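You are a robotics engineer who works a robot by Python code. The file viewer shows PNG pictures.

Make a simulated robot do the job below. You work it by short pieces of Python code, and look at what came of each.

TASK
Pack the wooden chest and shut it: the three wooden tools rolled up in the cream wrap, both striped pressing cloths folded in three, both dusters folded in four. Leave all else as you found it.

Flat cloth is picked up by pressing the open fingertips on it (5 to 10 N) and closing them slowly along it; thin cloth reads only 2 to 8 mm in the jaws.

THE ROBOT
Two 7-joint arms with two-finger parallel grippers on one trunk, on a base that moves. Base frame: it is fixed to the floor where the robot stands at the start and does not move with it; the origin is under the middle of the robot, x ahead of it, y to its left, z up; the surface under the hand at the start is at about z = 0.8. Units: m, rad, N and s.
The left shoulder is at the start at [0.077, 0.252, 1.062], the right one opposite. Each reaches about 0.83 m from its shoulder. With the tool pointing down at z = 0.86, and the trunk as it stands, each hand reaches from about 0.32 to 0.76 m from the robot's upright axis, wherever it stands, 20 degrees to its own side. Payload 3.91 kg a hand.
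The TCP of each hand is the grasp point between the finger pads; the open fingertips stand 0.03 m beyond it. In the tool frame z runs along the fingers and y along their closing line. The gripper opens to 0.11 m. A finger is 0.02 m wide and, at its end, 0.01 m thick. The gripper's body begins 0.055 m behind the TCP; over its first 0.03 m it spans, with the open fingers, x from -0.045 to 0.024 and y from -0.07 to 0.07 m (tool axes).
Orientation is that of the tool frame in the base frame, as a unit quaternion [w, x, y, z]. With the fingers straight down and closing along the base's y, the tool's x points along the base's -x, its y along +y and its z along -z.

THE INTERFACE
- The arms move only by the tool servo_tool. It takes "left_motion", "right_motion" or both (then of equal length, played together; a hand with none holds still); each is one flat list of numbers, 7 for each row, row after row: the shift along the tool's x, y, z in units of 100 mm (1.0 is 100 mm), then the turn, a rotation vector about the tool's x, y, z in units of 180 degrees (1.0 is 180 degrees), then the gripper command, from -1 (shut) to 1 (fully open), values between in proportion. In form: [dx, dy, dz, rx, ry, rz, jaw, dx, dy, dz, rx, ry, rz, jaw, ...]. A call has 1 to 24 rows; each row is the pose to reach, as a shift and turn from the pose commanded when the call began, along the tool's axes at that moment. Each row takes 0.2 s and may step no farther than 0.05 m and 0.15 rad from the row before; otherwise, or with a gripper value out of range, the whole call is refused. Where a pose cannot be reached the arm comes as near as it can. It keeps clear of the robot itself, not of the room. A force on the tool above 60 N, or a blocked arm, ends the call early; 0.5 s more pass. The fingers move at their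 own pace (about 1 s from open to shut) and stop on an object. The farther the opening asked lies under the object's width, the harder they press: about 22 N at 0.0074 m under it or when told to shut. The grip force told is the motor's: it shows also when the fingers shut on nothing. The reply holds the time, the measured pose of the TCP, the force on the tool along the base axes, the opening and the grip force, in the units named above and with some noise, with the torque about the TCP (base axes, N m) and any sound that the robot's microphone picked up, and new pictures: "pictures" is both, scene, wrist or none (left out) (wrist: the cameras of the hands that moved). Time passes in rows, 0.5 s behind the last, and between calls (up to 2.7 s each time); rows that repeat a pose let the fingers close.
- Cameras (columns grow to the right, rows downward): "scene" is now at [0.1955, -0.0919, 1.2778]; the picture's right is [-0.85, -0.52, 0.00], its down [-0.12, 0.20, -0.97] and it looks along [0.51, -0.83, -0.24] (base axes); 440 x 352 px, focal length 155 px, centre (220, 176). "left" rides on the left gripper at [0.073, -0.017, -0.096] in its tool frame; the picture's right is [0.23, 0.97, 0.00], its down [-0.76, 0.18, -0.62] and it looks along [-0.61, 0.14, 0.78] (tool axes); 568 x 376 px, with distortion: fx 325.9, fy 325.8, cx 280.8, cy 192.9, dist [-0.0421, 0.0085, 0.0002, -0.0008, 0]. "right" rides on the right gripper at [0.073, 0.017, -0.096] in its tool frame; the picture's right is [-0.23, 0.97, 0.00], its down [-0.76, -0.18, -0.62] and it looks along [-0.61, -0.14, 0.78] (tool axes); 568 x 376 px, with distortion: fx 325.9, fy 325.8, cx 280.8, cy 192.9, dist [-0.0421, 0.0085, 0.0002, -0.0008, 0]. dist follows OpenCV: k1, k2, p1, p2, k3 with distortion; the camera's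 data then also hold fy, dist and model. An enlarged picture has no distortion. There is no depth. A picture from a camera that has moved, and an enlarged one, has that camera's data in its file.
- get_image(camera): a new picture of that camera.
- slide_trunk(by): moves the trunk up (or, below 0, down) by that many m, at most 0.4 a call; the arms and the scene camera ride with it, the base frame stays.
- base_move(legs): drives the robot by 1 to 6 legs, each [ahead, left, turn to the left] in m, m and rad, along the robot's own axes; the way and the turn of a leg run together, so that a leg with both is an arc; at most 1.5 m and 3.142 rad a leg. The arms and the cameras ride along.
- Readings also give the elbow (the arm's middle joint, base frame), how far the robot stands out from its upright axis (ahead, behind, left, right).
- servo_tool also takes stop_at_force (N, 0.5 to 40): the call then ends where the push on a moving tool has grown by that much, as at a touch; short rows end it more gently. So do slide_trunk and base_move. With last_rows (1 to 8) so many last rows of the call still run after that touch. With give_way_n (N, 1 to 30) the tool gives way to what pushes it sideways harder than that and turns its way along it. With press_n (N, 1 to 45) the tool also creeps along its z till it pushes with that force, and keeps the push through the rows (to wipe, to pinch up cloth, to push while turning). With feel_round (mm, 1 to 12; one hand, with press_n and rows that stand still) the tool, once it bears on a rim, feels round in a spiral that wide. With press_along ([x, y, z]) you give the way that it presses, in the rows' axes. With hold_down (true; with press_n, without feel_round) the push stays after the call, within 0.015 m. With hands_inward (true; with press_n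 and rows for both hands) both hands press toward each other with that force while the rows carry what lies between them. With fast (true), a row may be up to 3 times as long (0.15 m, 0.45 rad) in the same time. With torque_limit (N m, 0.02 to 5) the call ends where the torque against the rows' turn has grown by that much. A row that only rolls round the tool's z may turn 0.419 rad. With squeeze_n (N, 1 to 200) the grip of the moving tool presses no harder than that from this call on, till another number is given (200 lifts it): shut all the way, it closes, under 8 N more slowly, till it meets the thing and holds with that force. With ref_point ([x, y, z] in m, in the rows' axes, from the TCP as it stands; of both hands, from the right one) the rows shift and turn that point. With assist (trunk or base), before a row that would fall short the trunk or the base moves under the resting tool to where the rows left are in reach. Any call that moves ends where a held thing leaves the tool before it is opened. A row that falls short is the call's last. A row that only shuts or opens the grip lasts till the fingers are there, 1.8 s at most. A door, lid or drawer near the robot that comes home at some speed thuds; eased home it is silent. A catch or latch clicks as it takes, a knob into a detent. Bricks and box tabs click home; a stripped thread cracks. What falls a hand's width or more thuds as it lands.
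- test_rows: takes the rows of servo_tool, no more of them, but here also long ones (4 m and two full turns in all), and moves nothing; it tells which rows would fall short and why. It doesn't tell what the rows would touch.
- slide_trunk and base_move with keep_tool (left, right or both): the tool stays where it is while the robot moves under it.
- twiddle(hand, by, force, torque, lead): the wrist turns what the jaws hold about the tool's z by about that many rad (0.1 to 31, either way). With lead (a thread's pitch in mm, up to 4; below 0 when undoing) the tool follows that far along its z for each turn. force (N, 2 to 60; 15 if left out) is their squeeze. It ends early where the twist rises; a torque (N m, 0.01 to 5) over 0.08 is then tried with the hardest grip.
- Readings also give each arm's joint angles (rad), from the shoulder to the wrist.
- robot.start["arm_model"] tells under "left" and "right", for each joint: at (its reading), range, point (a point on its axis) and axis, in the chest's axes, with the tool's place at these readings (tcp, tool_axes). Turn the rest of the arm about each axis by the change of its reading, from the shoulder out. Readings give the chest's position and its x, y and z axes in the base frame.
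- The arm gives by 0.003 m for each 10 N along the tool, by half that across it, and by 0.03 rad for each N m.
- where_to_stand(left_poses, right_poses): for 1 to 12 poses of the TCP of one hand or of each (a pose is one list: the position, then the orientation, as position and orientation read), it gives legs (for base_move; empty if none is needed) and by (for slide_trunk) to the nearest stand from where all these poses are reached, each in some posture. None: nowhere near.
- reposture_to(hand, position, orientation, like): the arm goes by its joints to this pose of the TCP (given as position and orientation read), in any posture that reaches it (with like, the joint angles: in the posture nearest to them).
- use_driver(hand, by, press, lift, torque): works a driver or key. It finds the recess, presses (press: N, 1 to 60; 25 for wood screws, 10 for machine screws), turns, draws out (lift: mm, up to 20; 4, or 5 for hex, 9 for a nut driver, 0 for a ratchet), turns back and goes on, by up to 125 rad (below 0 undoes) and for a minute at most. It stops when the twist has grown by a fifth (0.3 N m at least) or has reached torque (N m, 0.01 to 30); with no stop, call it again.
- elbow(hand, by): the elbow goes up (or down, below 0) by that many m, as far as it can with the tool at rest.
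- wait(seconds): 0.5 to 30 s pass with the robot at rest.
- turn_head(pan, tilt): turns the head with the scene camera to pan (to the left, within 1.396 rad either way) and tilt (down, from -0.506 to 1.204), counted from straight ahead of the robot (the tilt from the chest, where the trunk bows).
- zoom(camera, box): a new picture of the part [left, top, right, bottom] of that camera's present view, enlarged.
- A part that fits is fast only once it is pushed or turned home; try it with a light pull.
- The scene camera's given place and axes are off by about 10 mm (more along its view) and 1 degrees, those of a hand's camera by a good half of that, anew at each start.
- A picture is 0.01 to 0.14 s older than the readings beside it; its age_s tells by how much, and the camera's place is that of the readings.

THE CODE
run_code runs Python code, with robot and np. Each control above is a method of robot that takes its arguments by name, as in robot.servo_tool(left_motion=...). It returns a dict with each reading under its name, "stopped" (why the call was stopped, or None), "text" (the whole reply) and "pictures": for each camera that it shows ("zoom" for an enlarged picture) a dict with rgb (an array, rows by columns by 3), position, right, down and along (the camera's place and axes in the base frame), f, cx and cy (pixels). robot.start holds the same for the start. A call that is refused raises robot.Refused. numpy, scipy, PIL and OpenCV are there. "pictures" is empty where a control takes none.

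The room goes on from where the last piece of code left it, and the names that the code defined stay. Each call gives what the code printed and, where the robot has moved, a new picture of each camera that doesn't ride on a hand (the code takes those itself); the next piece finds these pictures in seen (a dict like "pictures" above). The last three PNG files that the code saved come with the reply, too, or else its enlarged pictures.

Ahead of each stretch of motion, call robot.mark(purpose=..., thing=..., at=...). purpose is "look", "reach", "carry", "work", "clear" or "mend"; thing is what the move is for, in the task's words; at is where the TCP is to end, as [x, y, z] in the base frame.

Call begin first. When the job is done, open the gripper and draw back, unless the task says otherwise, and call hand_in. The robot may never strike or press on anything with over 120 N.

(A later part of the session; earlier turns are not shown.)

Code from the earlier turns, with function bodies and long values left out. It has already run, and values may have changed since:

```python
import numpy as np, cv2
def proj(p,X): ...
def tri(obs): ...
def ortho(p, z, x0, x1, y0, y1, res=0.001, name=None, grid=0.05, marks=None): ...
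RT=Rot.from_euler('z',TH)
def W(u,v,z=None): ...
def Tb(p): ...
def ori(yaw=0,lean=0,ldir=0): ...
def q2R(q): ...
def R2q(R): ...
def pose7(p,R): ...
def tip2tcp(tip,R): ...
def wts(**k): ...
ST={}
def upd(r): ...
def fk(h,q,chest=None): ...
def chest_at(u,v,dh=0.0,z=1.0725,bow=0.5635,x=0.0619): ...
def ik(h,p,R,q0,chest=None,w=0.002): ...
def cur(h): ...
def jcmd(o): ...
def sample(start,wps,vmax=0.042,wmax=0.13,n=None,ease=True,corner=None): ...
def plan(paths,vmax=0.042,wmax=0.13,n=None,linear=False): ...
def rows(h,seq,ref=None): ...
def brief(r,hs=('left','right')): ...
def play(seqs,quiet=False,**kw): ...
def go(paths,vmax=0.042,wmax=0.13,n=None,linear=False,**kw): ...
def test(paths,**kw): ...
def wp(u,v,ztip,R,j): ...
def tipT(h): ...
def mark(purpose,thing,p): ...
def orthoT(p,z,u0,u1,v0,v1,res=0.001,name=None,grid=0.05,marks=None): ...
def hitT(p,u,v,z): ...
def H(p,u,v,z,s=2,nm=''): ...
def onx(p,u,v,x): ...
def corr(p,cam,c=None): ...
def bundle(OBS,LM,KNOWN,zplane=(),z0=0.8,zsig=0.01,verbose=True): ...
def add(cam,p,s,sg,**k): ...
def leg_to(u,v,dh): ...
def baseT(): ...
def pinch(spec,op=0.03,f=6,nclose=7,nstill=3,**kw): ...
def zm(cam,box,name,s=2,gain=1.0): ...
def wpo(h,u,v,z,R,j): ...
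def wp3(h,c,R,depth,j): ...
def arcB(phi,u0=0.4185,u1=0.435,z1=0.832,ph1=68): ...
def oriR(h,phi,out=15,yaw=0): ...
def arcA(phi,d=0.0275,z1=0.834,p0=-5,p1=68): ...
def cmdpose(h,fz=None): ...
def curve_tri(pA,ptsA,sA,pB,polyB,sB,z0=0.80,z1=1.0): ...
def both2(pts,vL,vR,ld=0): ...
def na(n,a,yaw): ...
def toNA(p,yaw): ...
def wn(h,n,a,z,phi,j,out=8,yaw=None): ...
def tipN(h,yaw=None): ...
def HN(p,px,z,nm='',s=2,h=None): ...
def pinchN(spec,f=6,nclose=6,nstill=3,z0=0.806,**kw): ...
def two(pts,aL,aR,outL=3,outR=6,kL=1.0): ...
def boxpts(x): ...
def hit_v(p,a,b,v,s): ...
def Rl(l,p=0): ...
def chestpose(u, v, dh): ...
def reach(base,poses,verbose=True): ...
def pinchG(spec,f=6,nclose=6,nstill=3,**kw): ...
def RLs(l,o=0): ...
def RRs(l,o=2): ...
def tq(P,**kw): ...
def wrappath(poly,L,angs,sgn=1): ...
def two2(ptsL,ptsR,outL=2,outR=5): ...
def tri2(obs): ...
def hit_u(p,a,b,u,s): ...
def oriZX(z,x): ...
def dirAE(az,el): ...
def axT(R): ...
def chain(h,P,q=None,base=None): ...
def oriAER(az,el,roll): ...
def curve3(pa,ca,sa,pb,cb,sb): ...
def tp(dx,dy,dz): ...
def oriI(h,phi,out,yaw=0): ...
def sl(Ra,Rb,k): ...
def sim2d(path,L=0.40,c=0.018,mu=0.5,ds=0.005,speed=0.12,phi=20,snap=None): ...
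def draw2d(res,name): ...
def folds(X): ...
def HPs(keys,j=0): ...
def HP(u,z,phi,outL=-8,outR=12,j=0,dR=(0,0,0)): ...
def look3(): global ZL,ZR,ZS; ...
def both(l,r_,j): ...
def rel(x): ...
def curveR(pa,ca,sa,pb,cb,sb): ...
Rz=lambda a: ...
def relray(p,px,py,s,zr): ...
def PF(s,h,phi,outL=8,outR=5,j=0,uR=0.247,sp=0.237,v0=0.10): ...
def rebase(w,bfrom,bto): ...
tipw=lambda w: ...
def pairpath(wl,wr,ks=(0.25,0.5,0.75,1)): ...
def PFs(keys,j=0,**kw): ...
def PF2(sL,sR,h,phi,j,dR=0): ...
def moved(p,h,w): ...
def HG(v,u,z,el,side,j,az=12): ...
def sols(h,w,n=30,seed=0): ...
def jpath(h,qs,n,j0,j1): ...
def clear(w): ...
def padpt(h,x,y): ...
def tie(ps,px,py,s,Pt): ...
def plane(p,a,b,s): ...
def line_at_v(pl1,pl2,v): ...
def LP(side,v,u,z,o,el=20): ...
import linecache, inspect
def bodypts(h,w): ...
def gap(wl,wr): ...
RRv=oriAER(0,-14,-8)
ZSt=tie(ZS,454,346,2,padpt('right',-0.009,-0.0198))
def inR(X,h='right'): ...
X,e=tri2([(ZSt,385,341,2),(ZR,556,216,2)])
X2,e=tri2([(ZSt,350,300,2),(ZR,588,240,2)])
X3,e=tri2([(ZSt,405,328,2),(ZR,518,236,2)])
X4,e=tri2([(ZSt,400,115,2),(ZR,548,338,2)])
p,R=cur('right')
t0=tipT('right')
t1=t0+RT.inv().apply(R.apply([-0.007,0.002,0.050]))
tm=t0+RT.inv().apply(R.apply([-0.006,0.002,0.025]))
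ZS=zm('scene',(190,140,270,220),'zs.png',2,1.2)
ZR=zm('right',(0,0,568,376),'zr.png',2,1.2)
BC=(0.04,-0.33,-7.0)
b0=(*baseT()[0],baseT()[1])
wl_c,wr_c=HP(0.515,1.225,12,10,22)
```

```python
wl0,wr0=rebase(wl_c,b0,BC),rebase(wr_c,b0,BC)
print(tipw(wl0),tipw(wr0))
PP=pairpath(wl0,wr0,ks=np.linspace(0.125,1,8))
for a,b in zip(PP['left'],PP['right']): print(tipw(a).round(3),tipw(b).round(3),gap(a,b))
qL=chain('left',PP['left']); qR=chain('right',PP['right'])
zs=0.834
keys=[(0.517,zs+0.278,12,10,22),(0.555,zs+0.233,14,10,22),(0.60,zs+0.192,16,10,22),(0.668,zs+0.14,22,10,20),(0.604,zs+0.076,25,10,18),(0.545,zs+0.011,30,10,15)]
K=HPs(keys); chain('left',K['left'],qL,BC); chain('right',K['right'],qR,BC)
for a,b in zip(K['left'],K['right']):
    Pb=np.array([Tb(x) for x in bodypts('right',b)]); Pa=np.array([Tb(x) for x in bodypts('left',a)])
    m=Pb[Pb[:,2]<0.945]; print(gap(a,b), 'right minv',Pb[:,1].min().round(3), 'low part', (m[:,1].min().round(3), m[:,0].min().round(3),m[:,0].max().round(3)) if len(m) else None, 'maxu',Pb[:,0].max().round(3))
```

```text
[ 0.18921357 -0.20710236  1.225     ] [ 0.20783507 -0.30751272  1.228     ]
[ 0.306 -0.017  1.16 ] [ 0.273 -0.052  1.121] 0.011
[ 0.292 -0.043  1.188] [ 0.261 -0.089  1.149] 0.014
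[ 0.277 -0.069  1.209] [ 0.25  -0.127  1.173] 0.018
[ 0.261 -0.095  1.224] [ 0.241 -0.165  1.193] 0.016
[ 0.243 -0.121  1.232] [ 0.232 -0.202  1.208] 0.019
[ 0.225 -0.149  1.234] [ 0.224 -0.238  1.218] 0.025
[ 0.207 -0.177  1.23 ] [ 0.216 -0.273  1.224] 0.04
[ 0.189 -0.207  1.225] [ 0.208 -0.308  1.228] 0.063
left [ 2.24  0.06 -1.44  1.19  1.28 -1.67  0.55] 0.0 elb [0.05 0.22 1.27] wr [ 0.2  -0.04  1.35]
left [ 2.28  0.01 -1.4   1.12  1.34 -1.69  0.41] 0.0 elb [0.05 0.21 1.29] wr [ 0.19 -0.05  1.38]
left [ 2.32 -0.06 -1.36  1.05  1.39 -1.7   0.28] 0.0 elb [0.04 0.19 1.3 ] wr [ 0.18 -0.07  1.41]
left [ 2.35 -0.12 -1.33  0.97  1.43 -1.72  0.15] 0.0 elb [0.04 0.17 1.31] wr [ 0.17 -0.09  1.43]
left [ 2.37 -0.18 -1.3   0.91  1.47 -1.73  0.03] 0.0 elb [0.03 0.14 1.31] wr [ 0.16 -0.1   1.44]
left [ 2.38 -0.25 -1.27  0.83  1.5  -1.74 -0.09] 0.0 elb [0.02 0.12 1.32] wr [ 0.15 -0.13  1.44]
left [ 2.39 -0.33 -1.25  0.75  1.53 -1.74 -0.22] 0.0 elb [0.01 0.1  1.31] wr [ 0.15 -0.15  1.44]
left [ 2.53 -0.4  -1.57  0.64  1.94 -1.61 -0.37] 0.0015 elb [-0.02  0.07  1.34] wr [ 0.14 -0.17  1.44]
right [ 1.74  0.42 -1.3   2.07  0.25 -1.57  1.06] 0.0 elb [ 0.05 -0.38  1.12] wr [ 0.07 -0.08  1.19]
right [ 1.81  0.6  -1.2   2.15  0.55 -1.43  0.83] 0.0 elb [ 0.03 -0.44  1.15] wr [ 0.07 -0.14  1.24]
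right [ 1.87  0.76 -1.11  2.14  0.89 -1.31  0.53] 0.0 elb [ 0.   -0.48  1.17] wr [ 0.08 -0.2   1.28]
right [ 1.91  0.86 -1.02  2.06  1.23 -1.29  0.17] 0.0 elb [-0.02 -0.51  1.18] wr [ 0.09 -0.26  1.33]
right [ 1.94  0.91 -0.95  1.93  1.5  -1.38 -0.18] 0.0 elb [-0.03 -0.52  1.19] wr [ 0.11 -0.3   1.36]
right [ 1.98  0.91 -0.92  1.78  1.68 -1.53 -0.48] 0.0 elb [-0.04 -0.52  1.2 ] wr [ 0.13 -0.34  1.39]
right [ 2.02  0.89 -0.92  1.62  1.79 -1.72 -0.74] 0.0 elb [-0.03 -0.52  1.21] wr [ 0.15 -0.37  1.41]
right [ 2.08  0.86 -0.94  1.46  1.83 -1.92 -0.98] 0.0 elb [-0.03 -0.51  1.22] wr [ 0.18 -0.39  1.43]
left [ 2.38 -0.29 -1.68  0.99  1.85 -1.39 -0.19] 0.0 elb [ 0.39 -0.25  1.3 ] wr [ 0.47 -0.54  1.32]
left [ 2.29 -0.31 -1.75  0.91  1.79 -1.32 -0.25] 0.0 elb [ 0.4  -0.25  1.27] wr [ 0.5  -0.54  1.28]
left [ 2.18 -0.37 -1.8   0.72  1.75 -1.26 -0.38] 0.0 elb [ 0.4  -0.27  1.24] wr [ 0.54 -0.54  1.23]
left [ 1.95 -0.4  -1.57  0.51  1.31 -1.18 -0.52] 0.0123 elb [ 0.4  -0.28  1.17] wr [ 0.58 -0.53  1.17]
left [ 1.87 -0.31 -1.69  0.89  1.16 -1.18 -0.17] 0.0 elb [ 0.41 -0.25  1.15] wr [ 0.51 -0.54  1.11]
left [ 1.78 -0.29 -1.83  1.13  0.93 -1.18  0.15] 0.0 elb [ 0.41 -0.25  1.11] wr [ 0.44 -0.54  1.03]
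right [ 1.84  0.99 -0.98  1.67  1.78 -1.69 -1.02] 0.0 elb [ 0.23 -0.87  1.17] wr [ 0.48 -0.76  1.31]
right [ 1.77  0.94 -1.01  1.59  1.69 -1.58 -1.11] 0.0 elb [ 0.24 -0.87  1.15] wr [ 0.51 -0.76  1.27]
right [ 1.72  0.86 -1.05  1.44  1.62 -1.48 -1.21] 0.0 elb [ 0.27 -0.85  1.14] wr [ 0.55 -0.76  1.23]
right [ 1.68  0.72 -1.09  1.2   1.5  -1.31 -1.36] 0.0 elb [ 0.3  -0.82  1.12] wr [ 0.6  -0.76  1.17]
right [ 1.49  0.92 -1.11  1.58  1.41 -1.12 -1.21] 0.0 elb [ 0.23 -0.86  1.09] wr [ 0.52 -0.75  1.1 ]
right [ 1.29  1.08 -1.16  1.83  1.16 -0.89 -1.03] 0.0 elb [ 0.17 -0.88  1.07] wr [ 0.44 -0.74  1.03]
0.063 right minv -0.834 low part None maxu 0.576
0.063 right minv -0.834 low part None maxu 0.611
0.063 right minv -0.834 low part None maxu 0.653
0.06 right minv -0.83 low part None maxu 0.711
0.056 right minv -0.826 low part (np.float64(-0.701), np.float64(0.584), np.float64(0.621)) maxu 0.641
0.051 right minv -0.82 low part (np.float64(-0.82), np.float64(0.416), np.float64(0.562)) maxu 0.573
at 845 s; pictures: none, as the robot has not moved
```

```python
print({k:v for k,v in ST.items() if 'stand' in k or 'out' in k})
BC=(0.04,-0.35,-9.0)
keys=[(0.517,zs+0.278,14,14,22),(0.555,zs+0.233,16,14,22),(0.60,zs+0.192,19,14,22),(0.668,zs+0.14,25,14,20),(0.604,zs+0.076,27,12,18),(0.545,zs+0.011,30,10,15)]
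wl_c,wr_c=HP(0.50,1.225,14,14,22)
wl0,wr0=rebase(wl_c,b0,BC),rebase(wr_c,b0,BC)
def spread(wl,wr,ks,dist,kLf,kRf,kdf,lift=0.03):
    tl,tr=tipT('left'),tipT('right'); Rl,Rr_=cur('left')[1],cur('right')[1]; l1,r1=tipw(wl),tipw(wr)
    d0=tl-tr; d1=l1-r1; L=[];Q=[]
    for k,ds in zip(ks,dist):
        kd=kdf(k); d=d0/np.linalg.norm(d0)*(1-kd)+d1/np.linalg.norm(d1)*kd; d=d/np.linalg.norm(d)*(ds if ds else np.linalg.norm(d1)); m=(tl+tr)/2*(1-k)+(l1+r1)/2*k
        m[2]+=lift*np.sin(np.pi*k)
        L.append(wp(*(m+d/2),sl(Rl,wl[1],kLf(k)),0)); Q.append(wp(*(m-d/2),sl(Rr_,wr[1],kRf(k)),0))
    return {'left':L,'right':Q}
PP=spread(wl0,wr0,np.linspace(0.125,1,8),[0.066,0.075,0.082,0.088,0.093,0.097,0.10,0],lambda k:min(1,1.35*k),lambda k:k,lambda k:k**1.2)
for a,b in zip(PP['left'],PP['right']): print(tipw(a).round(3),tipw(b).round(3),gap(a,b))
qL=chain('left',PP['left'][1::2]); qR=chain('right',PP['right'][1::2])
K=HPs(keys); chain('left',K['left'],qL,BC); chain('right',K['right'],qR,BC);
```

```text
{'stands out': [0.65, 0.28, 0.32, 0.36], "left joints allow a turn about the tool's z of": [3.665, -2.618], "right joints allow a turn about the tool's z of": [2.618, -4.189]}
[ 0.307 -0.012  1.158] [ 0.27  -0.047  1.116] 0.016
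[ 0.293 -0.034  1.184] [ 0.255 -0.081  1.139] 0.022
[ 0.277 -0.055  1.204] [ 0.243 -0.115  1.16 ] 0.031
[ 0.259 -0.075  1.219] [ 0.232 -0.149  1.179] 0.034
[ 0.239 -0.096  1.227] [ 0.224 -0.183  1.195] 0.041
[ 0.218 -0.12   1.229] [ 0.216 -0.215  1.209] 0.053
[ 0.197 -0.145  1.228] [ 0.208 -0.244  1.22 ] 0.059
[ 0.177 -0.172  1.225] [ 0.199 -0.272  1.228] 0.069
left [ 2.26  0.06 -1.39  1.19  1.35 -1.66  0.34] 0.0 elb [0.05 0.22 1.28] wr [ 0.19 -0.03  1.38]
left [ 2.31 -0.   -1.3   1.12  1.46 -1.68  0.02] 0.0 elb [0.04 0.2  1.3 ] wr [ 0.17 -0.05  1.42]
left [ 2.32 -0.09 -1.23  1.06  1.56 -1.71 -0.25] 0.0 elb [0.04 0.18 1.3 ] wr [ 0.16 -0.08  1.44]
left [ 2.34 -0.2  -1.23  1.06  1.56 -1.7  -0.13] 0.0 elb [0.03 0.14 1.31] wr [ 0.12 -0.13  1.43]
right [ 1.8   0.59 -1.23  2.17  0.51 -1.44  0.85] 0.0 elb [ 0.03 -0.43  1.14] wr [ 0.06 -0.14  1.23]
right [ 1.87  0.84 -1.02  2.12  1.16 -1.29  0.21] 0.0 elb [-0.02 -0.5   1.17] wr [ 0.08 -0.24  1.31]
right [ 1.92  0.89 -0.88  1.86  1.63 -1.52 -0.44] 0.0 elb [-0.03 -0.51  1.19] wr [ 0.12 -0.32  1.38]
right [ 2.04  0.82 -0.88  1.55  1.81 -1.89 -0.91] 0.0 elb [-0.02 -0.5   1.22] wr [ 0.16 -0.36  1.43]
left [ 2.14 -0.12 -1.36  1.26  1.45 -1.56 -0.05] 0.0 elb [ 0.44 -0.23  1.24] wr [ 0.47 -0.53  1.32]
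left [ 2.07 -0.12 -1.42  1.2   1.38 -1.47 -0.13] 0.0 elb [ 0.44 -0.23  1.22] wr [ 0.5  -0.53  1.27]
left [ 2.01 -0.13 -1.48  1.08  1.31 -1.36 -0.22] 0.0 elb [ 0.44 -0.23  1.2 ] wr [ 0.53 -0.53  1.23]
left [ 1.93 -0.2  -1.55  0.82  1.22 -1.18 -0.39] 0.0 elb [ 0.43 -0.25  1.17] wr [ 0.58 -0.53  1.17]
left [ 1.85 -0.14 -1.66  1.14  1.04 -1.2  -0.06] 0.0 elb [ 0.44 -0.24  1.14] wr [ 0.51 -0.53  1.1 ]
left [ 1.75 -0.17 -1.78  1.28  0.86 -1.24  0.18] 0.0 elb [ 0.43 -0.24  1.11] wr [ 0.44 -0.54  1.03]
right [ 1.8   0.91 -0.93  1.69  1.72 -1.68 -0.97] 0.0 elb [ 0.23 -0.89  1.16] wr [ 0.47 -0.76  1.31]
right [ 1.74  0.86 -0.97  1.61  1.63 -1.57 -1.07] 0.0 elb [ 0.24 -0.88  1.14] wr [ 0.5  -0.76  1.27]
right [ 1.69  0.79 -1.01  1.48  1.55 -1.46 -1.17] 0.0 elb [ 0.26 -0.86  1.13] wr [ 0.54 -0.76  1.22]
right [ 1.65  0.65 -1.05  1.25  1.43 -1.28 -1.32] 0.0 elb [ 0.29 -0.83  1.11] wr [ 0.59 -0.76  1.16]
right [ 1.46  0.84 -1.08  1.6   1.32 -1.13 -1.17] 0.0 elb [ 0.23 -0.87  1.08] wr [ 0.51 -0.75  1.1 ]
right [ 1.27  0.98 -1.11  1.83  1.1  -0.95 -1.01] 0.0 elb [ 0.18 -0.89  1.06] wr [ 0.44 -0.74  1.03]
at 845 s; pictures: none, as the robot has not moved
```

```python
mark('carry','yellow duster',wr0[0])
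r=go(PP,vmax=0.022,wmax=0.085)
```

```text
t=849.6 
 left T[ 0.1772 -0.1596  1.255 ] z^[ 0.27 -0.21 -0.94] open 0.0029 grip 21.2 F[ 0.5 -5.4  0.2] q[ 2.36 -0.18 -1.25  1.04  1.59 -1.69 -0.16] elbowT[0.03 0.14 1.31]
 right T[ 0.1939 -0.2822  1.2538] z^[ 0.16  0.42 -0.89] open 0.0029 grip 22.2 F[-2.5  8.2  1.3] q[ 2.13  0.87 -1.04  1.56  1.9  -1.8  -0.94] elbowT[-0.03 -0.51  1.23]
  > left hand out of reach, approached as far as the arm can: row 21 (row 21: the arm would meet the robot's body; short by 0.012 m and 0.0 rad)
  > left joints allow a turn about the tool's z of: [2.793, -3.142]
  > right joints allow a turn about the tool's z of: [4.014, -2.094]
 rows 21 err 0.0107
at 850 s; pictures: scene
```

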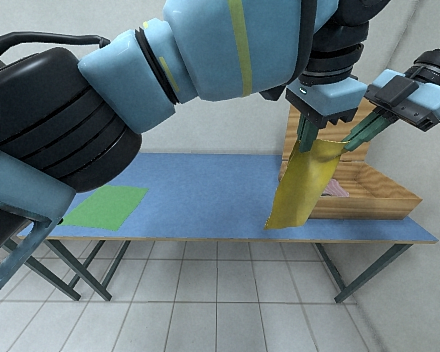

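```python
ZS=zm('scene',(190,70,370,250),'zs.png',2,1.15)
ZL=zm('left',(0,0,568,376),'zl.png',2)
ZR=zm('right',(0,0,568,376),'zr.png',2,1.1)
print(tipT('left'),tipT('right'))
```

```text
[ 0.18514494 -0.16574869  1.22673708] [ 0.19859055 -0.26949041  1.22702797]
at 851 s; pictures: zs.png, zl.png, zr.png
```

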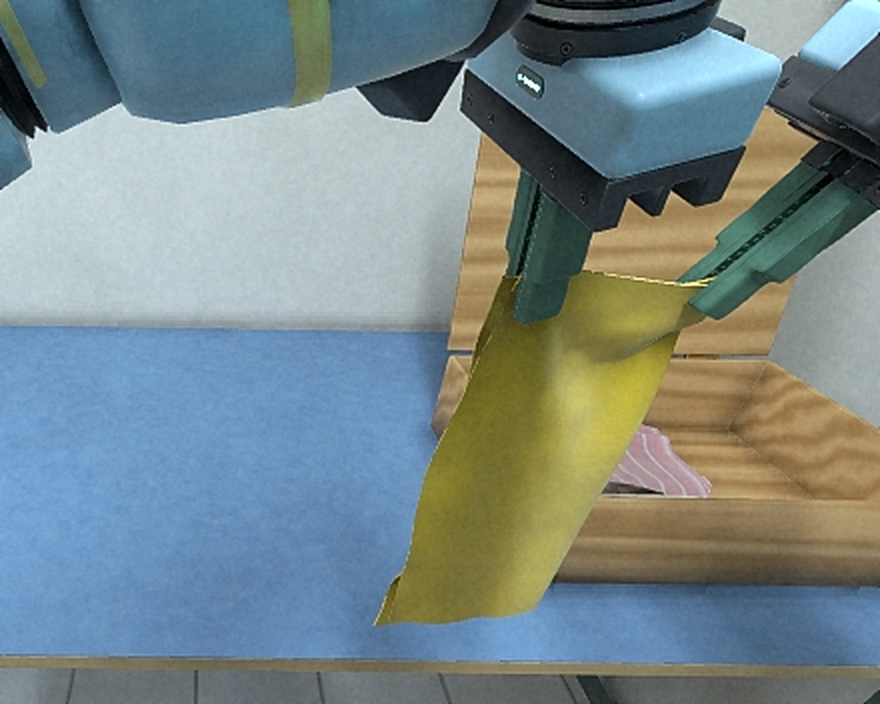

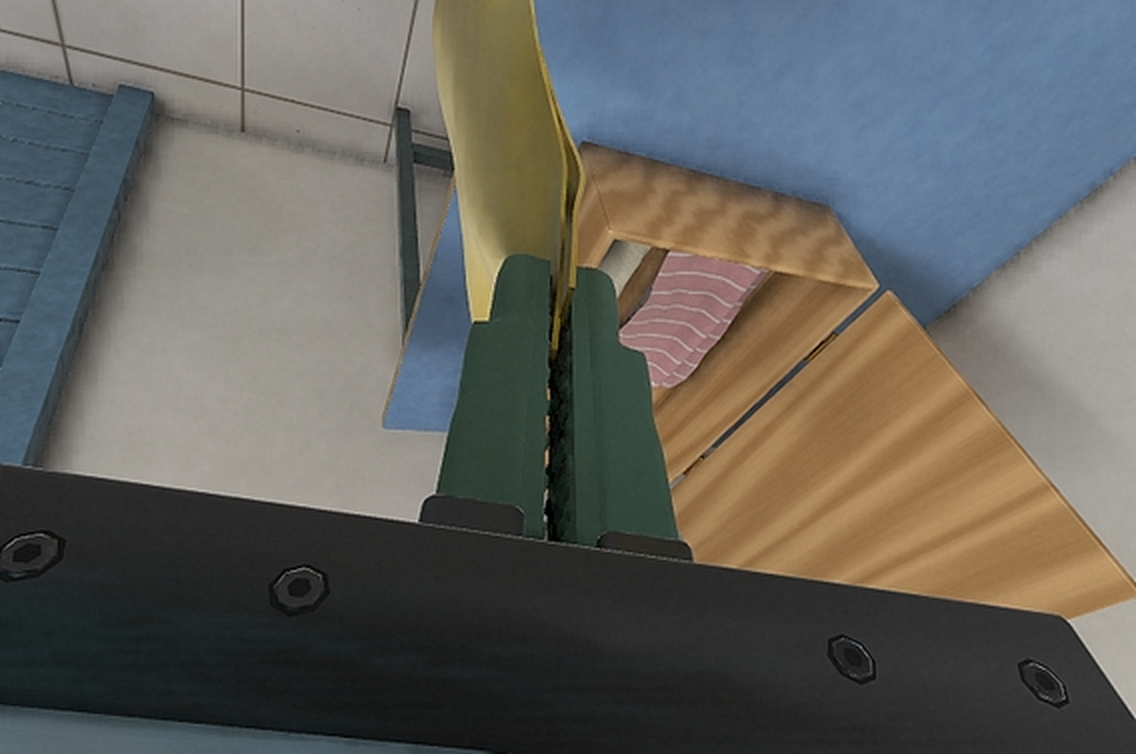

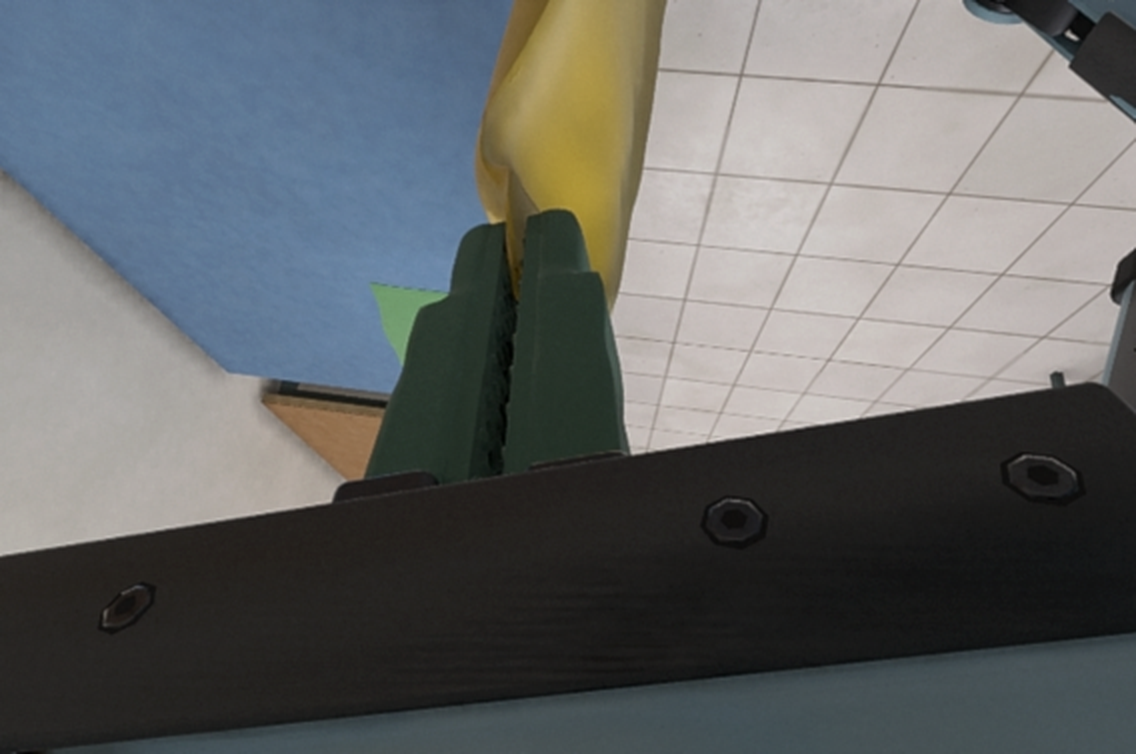

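```python
tl,tr=tipT('left'),tipT('right'); d=(tl-tr)/np.linalg.norm(tl-tr)
Rl_,Rr_c=cur('left')[1],cur('right')[1]
r=go({'left':[wp(*tl,Rl_,0)],'right':[wp(*(tr+d*0.0055+[0.003,0,0]),Rr_c,0)]},vmax=0.01)
print(np.linalg.norm(tipT('left')-tipT('right')))
print(hit_u(ZS,375,626,0.185,2),hit_u(ZS,537,610,0.2,2))
```

```text
t=851.7 
 left T[ 0.1774 -0.1584  1.2552] z^[ 0.26 -0.2  -0.94] open 0.0029 grip 20.9 F[-0.3 -1.8  0.7] q[ 2.36 -0.18 -1.25  1.04  1.59 -1.69 -0.16] elbowT[0.03 0.14 1.31]
 right T[ 0.1962 -0.279   1.2533] z^[ 0.16  0.42 -0.89] open 0.0029 grip 21.8 F[-1.4  4.1  1.2] q[ 2.13  0.86 -1.04  1.55  1.89 -1.8  -0.93] elbowT[-0.03 -0.51  1.23]
  > left joints allow a turn about the tool's z of: [2.793, -3.142]
  > right joints allow a turn about the tool's z of: [4.014, -2.094]
 rows 1 err 0.0023
0.10313095372623386
[ 0.185  -0.1342  0.9575] [ 0.2    -0.2634  0.9628]
at 852 s; pictures: scene
```

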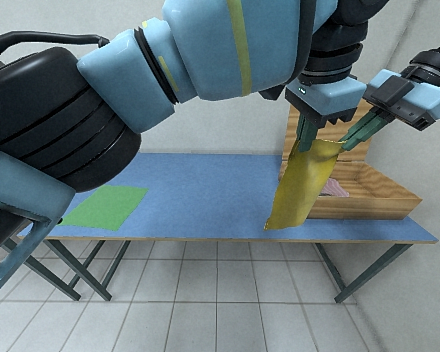

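```python
mark('carry','yellow duster',wr_c[0])
lg=leg_to(BC[0],BC[1],BC[2]-baseT()[1]); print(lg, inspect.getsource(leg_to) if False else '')
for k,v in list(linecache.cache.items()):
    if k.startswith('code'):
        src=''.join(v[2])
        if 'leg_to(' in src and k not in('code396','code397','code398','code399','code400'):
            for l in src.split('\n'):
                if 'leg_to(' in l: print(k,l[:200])
```

```text
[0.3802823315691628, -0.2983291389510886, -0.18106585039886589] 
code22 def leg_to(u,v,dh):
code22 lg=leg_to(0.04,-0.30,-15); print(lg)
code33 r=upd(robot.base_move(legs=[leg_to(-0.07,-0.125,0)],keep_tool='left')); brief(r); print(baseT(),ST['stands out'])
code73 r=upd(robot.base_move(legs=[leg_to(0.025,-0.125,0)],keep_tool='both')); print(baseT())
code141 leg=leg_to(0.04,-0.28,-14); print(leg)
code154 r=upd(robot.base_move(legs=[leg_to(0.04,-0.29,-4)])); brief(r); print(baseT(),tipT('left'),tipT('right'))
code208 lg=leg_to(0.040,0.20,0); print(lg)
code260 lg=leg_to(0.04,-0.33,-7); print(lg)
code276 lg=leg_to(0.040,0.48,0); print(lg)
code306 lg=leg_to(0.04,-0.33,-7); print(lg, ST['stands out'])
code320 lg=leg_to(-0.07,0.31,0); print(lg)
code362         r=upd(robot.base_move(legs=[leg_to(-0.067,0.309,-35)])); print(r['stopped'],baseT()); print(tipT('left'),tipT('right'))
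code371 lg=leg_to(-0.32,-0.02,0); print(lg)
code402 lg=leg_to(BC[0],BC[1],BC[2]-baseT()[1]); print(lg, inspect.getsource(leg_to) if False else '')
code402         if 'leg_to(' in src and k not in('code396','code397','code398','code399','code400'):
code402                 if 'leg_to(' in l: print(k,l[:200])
at 852 s; pictures: none, as the robot has not moved
```

```python
lg=leg_to(*BC); print(lg)
r=upd(robot.base_move(legs=[lg])); brief(r); print(baseT(),tipT('left'),tipT('right'))
r=upd(robot.turn_head(pan=-0.45,tilt=0.6))
```

```text
[0.3783854181468522, -0.3005929955150784, -0.16884854563490562]
t=855.5 
 left T[ 0.5001 -0.5633  1.2548] z^[ 0.23 -0.24 -0.94] open 0.0029 grip 21.4 F[-0.3 -1.9  1.1] q[ 2.36 -0.18 -1.25  1.04  1.59 -1.69 -0.16] elbowT[ 0.41 -0.24  1.31]
 right T[ 0.4987 -0.6854  1.2534] z^[ 0.22  0.39 -0.89] open 0.0029 grip 22.1 F[-0.4  4.4  1.1] q[ 2.13  0.86 -1.04  1.55  1.89 -1.8  -0.93] elbowT[ 0.24 -0.87  1.23]
(array([ 0.037, -0.349]), -9.2) [ 0.50690556 -0.57056002  1.22651488] [ 0.50542919 -0.6738157   1.22655258]
at 858 s; pictures: scene
```

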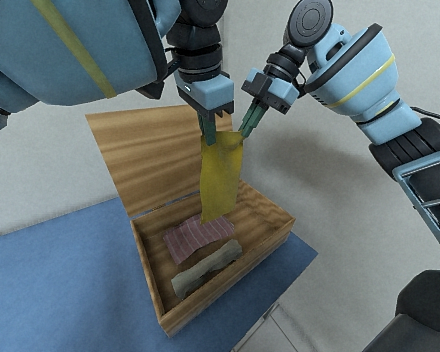

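```python
ZS=zm('scene',(120,160,300,340),'zs.png',3,1.25)
ZL=zm('left',(0,0,568,376),'zl.png',2)
ZR=zm('right',(0,0,568,376),'zr.png',2,1.1)
print(ZS['rgb'].shape)
```

```text
(352, 440, 3)
at 858 s; pictures: zs.png, zl.png, zr.png
```

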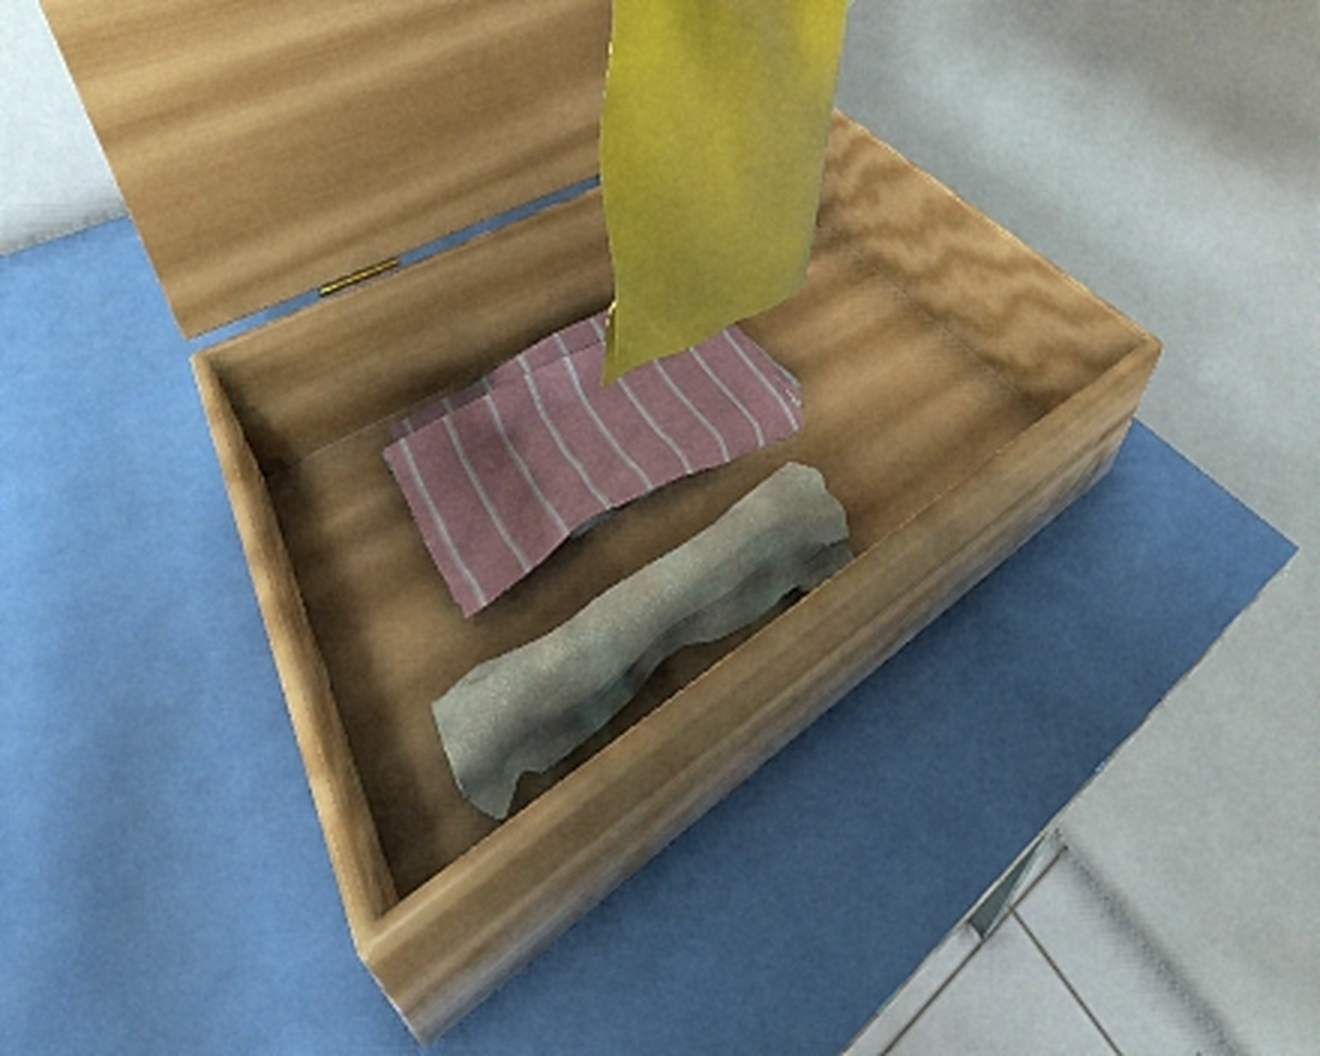

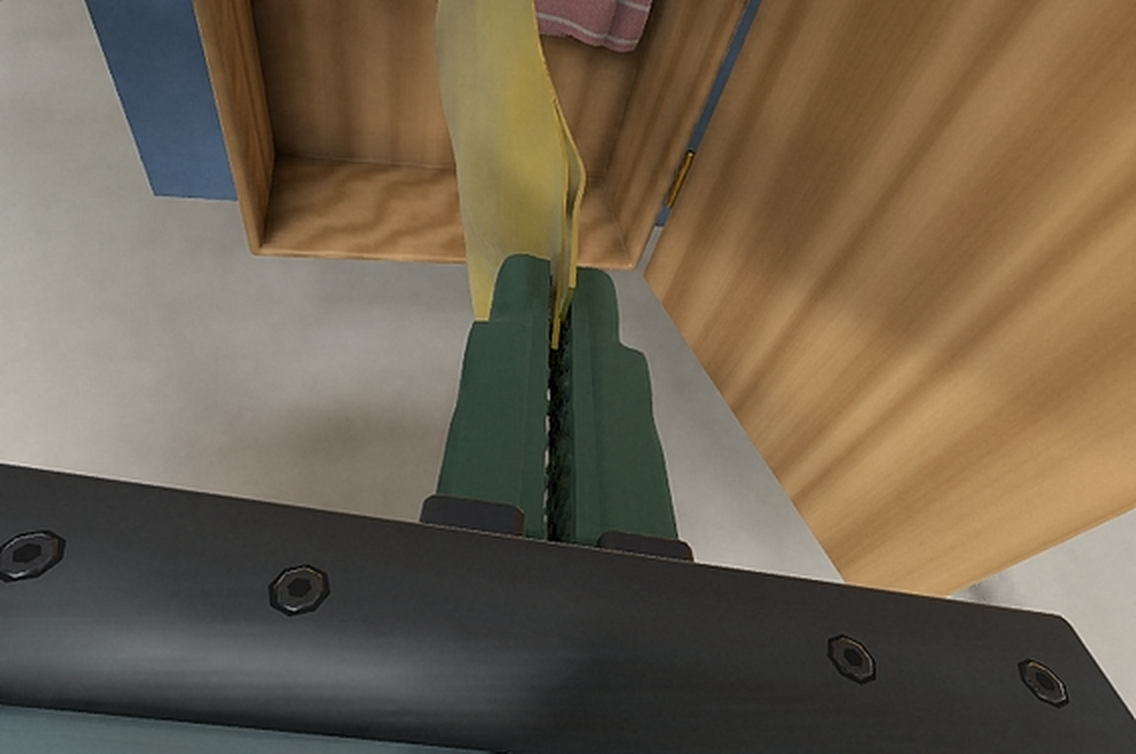

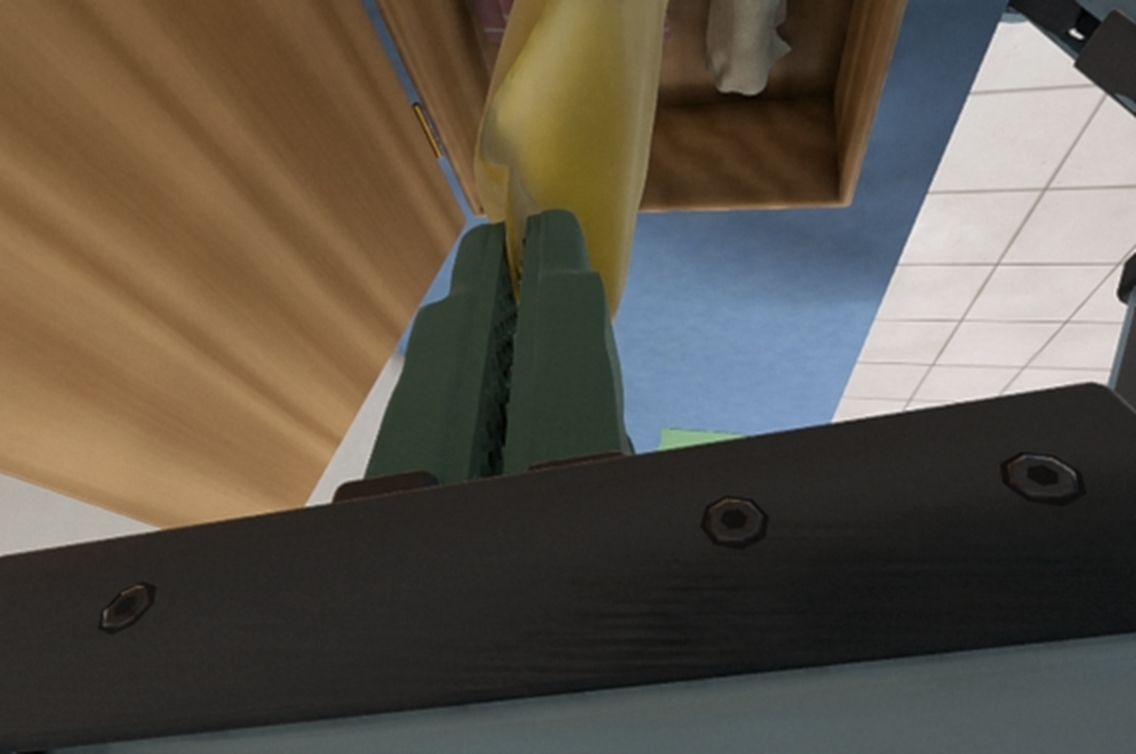

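```python
for nm,(a,b,z) in dict(rimNL=(365,950,.93),rimFL=(192,357,.93),rimNR=(1162,345,.93),pileNL=(468,615,.822),pileFL=(385,440,.825),pileNR=(802,425,.822),pileNm=(610,508,.835),pileFm=(557,330,.83),rollL=(435,705,.83),rollR=(795,463,.845)).items(): H(ZS,a,b,z,3,nm)
for z in (0.955,0.965): H(ZS,603,385,z,3,'hemL'); H(ZS,805,288,z,3,'hemR')
H(ZL,252,255,.93,2,'rimNR'); H(ZL,635,268,.93,2,'rimFR'); H(ZL,637,50,.825,2,'pileFR'); H(ZL,540,36,.825,2,'pile right edge')
H(ZR,852,207,.93,2,'rimNL');H(ZR,475,213,.93,2,'rimFL')
```

```text
rimNL [ 0.3714 -0.3659  0.93  ]
rimFL [ 0.6813 -0.3589  0.93  ]
rimNR [ 0.3773 -0.8361  0.93  ]
pileNL [ 0.5159 -0.4438  0.822 ]
pileFL [ 0.65   -0.4396  0.825 ]
pileNR [ 0.5089 -0.6774  0.822 ]
pileNm [ 0.5209 -0.5374  0.835 ]
pileFm [ 0.6681 -0.5729  0.83  ]
rollL [ 0.4787 -0.4127  0.83  ]
rollR [ 0.4779 -0.6451  0.845 ]
hemL [ 0.5167 -0.538   0.955 ]
hemR [ 0.5121 -0.6707  0.955 ]
hemL [ 0.5095 -0.5348  0.965 ]
hemR [ 0.5051 -0.6641  0.965 ]
rimNR [ 0.3789 -0.839   0.93  ]
rimFR [ 0.6947 -0.8323  0.93  ]
pileFR [ 0.6754 -0.6923  0.825 ]
pile right edge [ 0.5939 -0.6932  0.825 ]
rimNL [ 0.3707 -0.3644  0.93  ]
rimFL [ 0.69   -0.3665  0.93  ]
at 858 s; pictures: none, as the robot has not moved
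```

```python
ZS1=zm('scene',(160,105,290,235),'zs.png',3,1.3)
```

```text
at 858 s; pictures: zs.png
```

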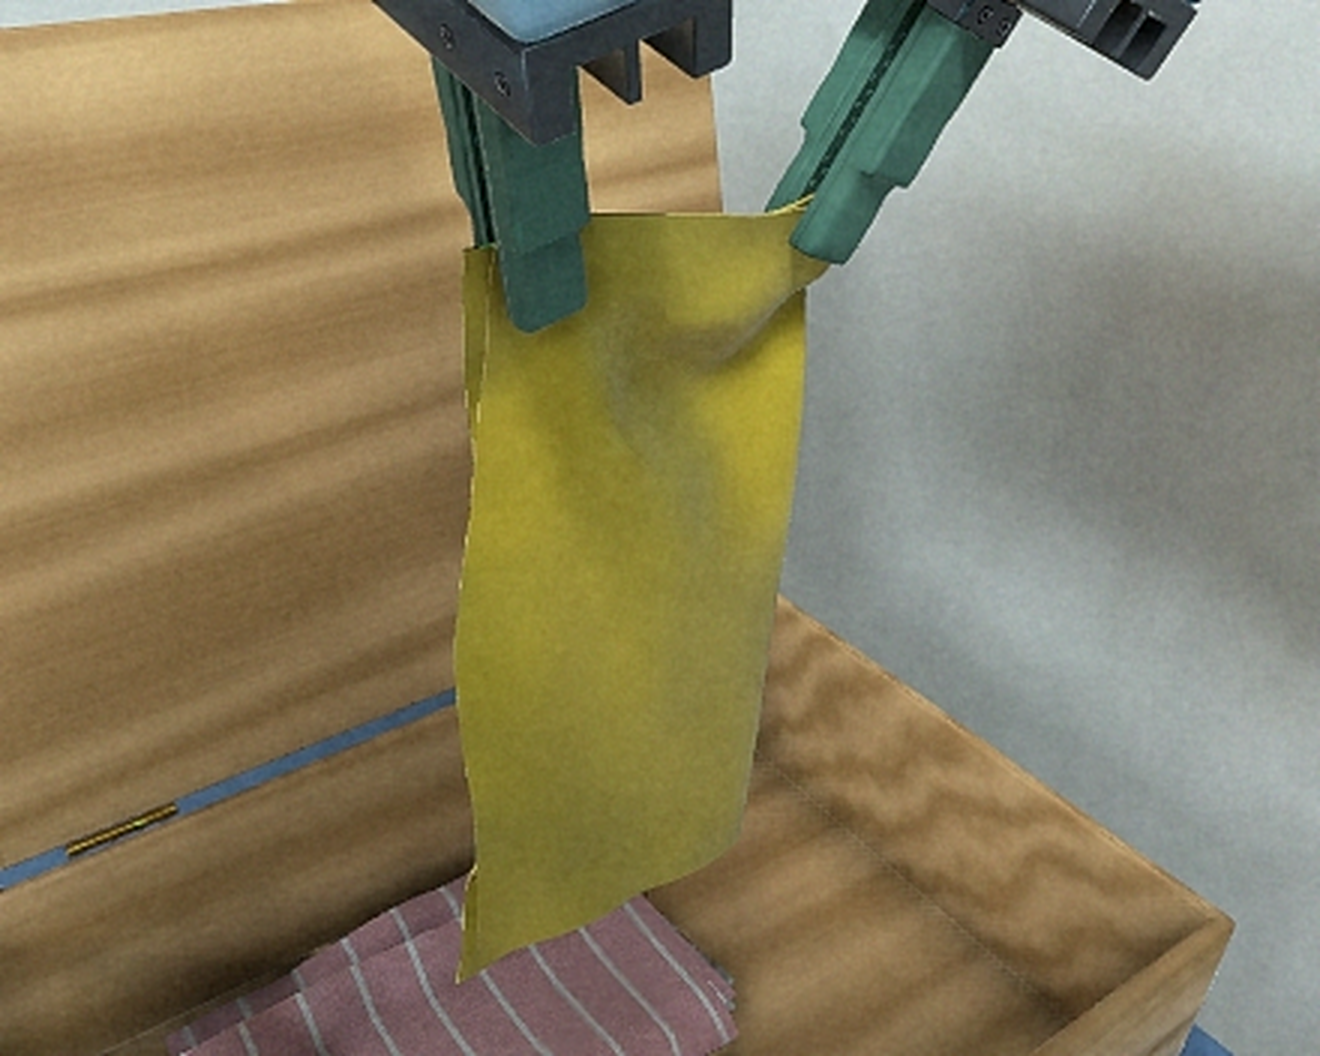

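```python
for a,b in [(465,248),(600,213),(760,215),(815,195),(805,300),(780,590),(742,830),(458,650),(458,982)]: print(hit_u(ZS1,a,b,0.499 if b<260 else 0.51,3))
vL,vR=-0.576,-0.675
def HPd(u,z,phi,outL,outR,j=0,dz=0.003,dv=0):
    return wpo('left',u,vL+dv,z,oriR('left',phi,outL),j), wpo('right',u-0.003,vR+dv,z+dz,oriR('right',phi,outR),j)
def HD(keys,j=0,**kw): 
    Q=[HPd(*k,j=j,**kw) for k in keys]; return {'left':[q[0] for q in Q],'right':[q[1] for q in Q]}
u0=0.520; zs=0.832
K1=[(u0-0.008,zs+0.29,14,14,22),(u0-0.003,zs+0.266,14,14,22),(u0+0.03,zs+0.237,16,14,22),(u0+0.075,zs+0.195,19,14,22),(u0+0.128,zs+0.154,23,14,21),(u0+0.145,zs+0.142,25,14,20)]
S=HD(K1)
import types
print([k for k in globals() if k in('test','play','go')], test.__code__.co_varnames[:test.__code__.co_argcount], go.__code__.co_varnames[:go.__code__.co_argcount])
print(test(S))
```

```text
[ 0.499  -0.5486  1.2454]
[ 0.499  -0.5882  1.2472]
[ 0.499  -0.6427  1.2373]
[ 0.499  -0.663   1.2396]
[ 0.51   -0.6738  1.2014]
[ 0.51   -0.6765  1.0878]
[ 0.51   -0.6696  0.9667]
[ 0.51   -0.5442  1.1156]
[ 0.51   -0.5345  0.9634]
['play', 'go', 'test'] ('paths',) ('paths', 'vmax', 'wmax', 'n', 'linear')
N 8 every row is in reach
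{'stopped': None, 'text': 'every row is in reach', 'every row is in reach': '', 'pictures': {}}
at 858 s; pictures: scene
```

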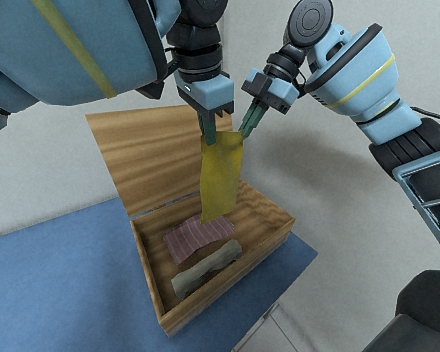

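```python
S=HD([(u0-0.004,zs+0.281,14,14,22)],dz=0.004)
mark('carry','yellow duster',S['right'][-1][0])
r=go(S,vmax=0.02)
```

```text
t=859.3 
 left T[ 0.5083 -0.5682  1.1413] z^[ 0.24 -0.24 -0.94] open 0.0029 grip 20.7 F[-0.4  3.2  2.3] q[ 2.16 -0.12 -1.38  1.25  1.48 -1.54 -0.06] elbowT[ 0.43 -0.22  1.25]
 right T[ 0.5111 -0.6864  1.1463] z^[ 0.22  0.38 -0.9 ] open 0.0029 grip 22.0 F[-0.4 -0.9 -0.2] q[ 1.92  0.94 -1.09  1.7   1.79 -1.6  -0.98] elbowT[ 0.22 -0.89  1.18]
  > left joints allow a turn about the tool's z of: [2.793, -3.142]
  > right joints allow a turn about the tool's z of: [4.014, -1.92]
 rows 6 err 0.0009
at 860 s; pictures: scene
```

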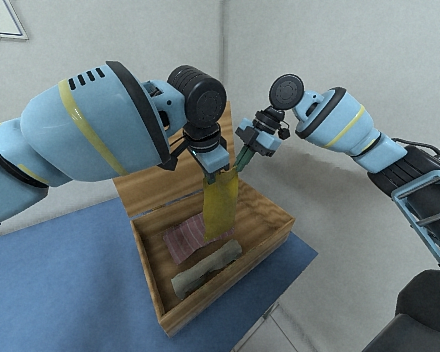

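```python
ZS=zm('scene',(135,150,295,290),'zs.png',3,1.3)
ZL=zm('left',(0,0,568,376),'zl.png',2)
ZR=zm('right',(0,0,568,376),'zr.png',2,1.1)
```

```text
at 860 s; pictures: zs.png, zl.png, zr.png
```

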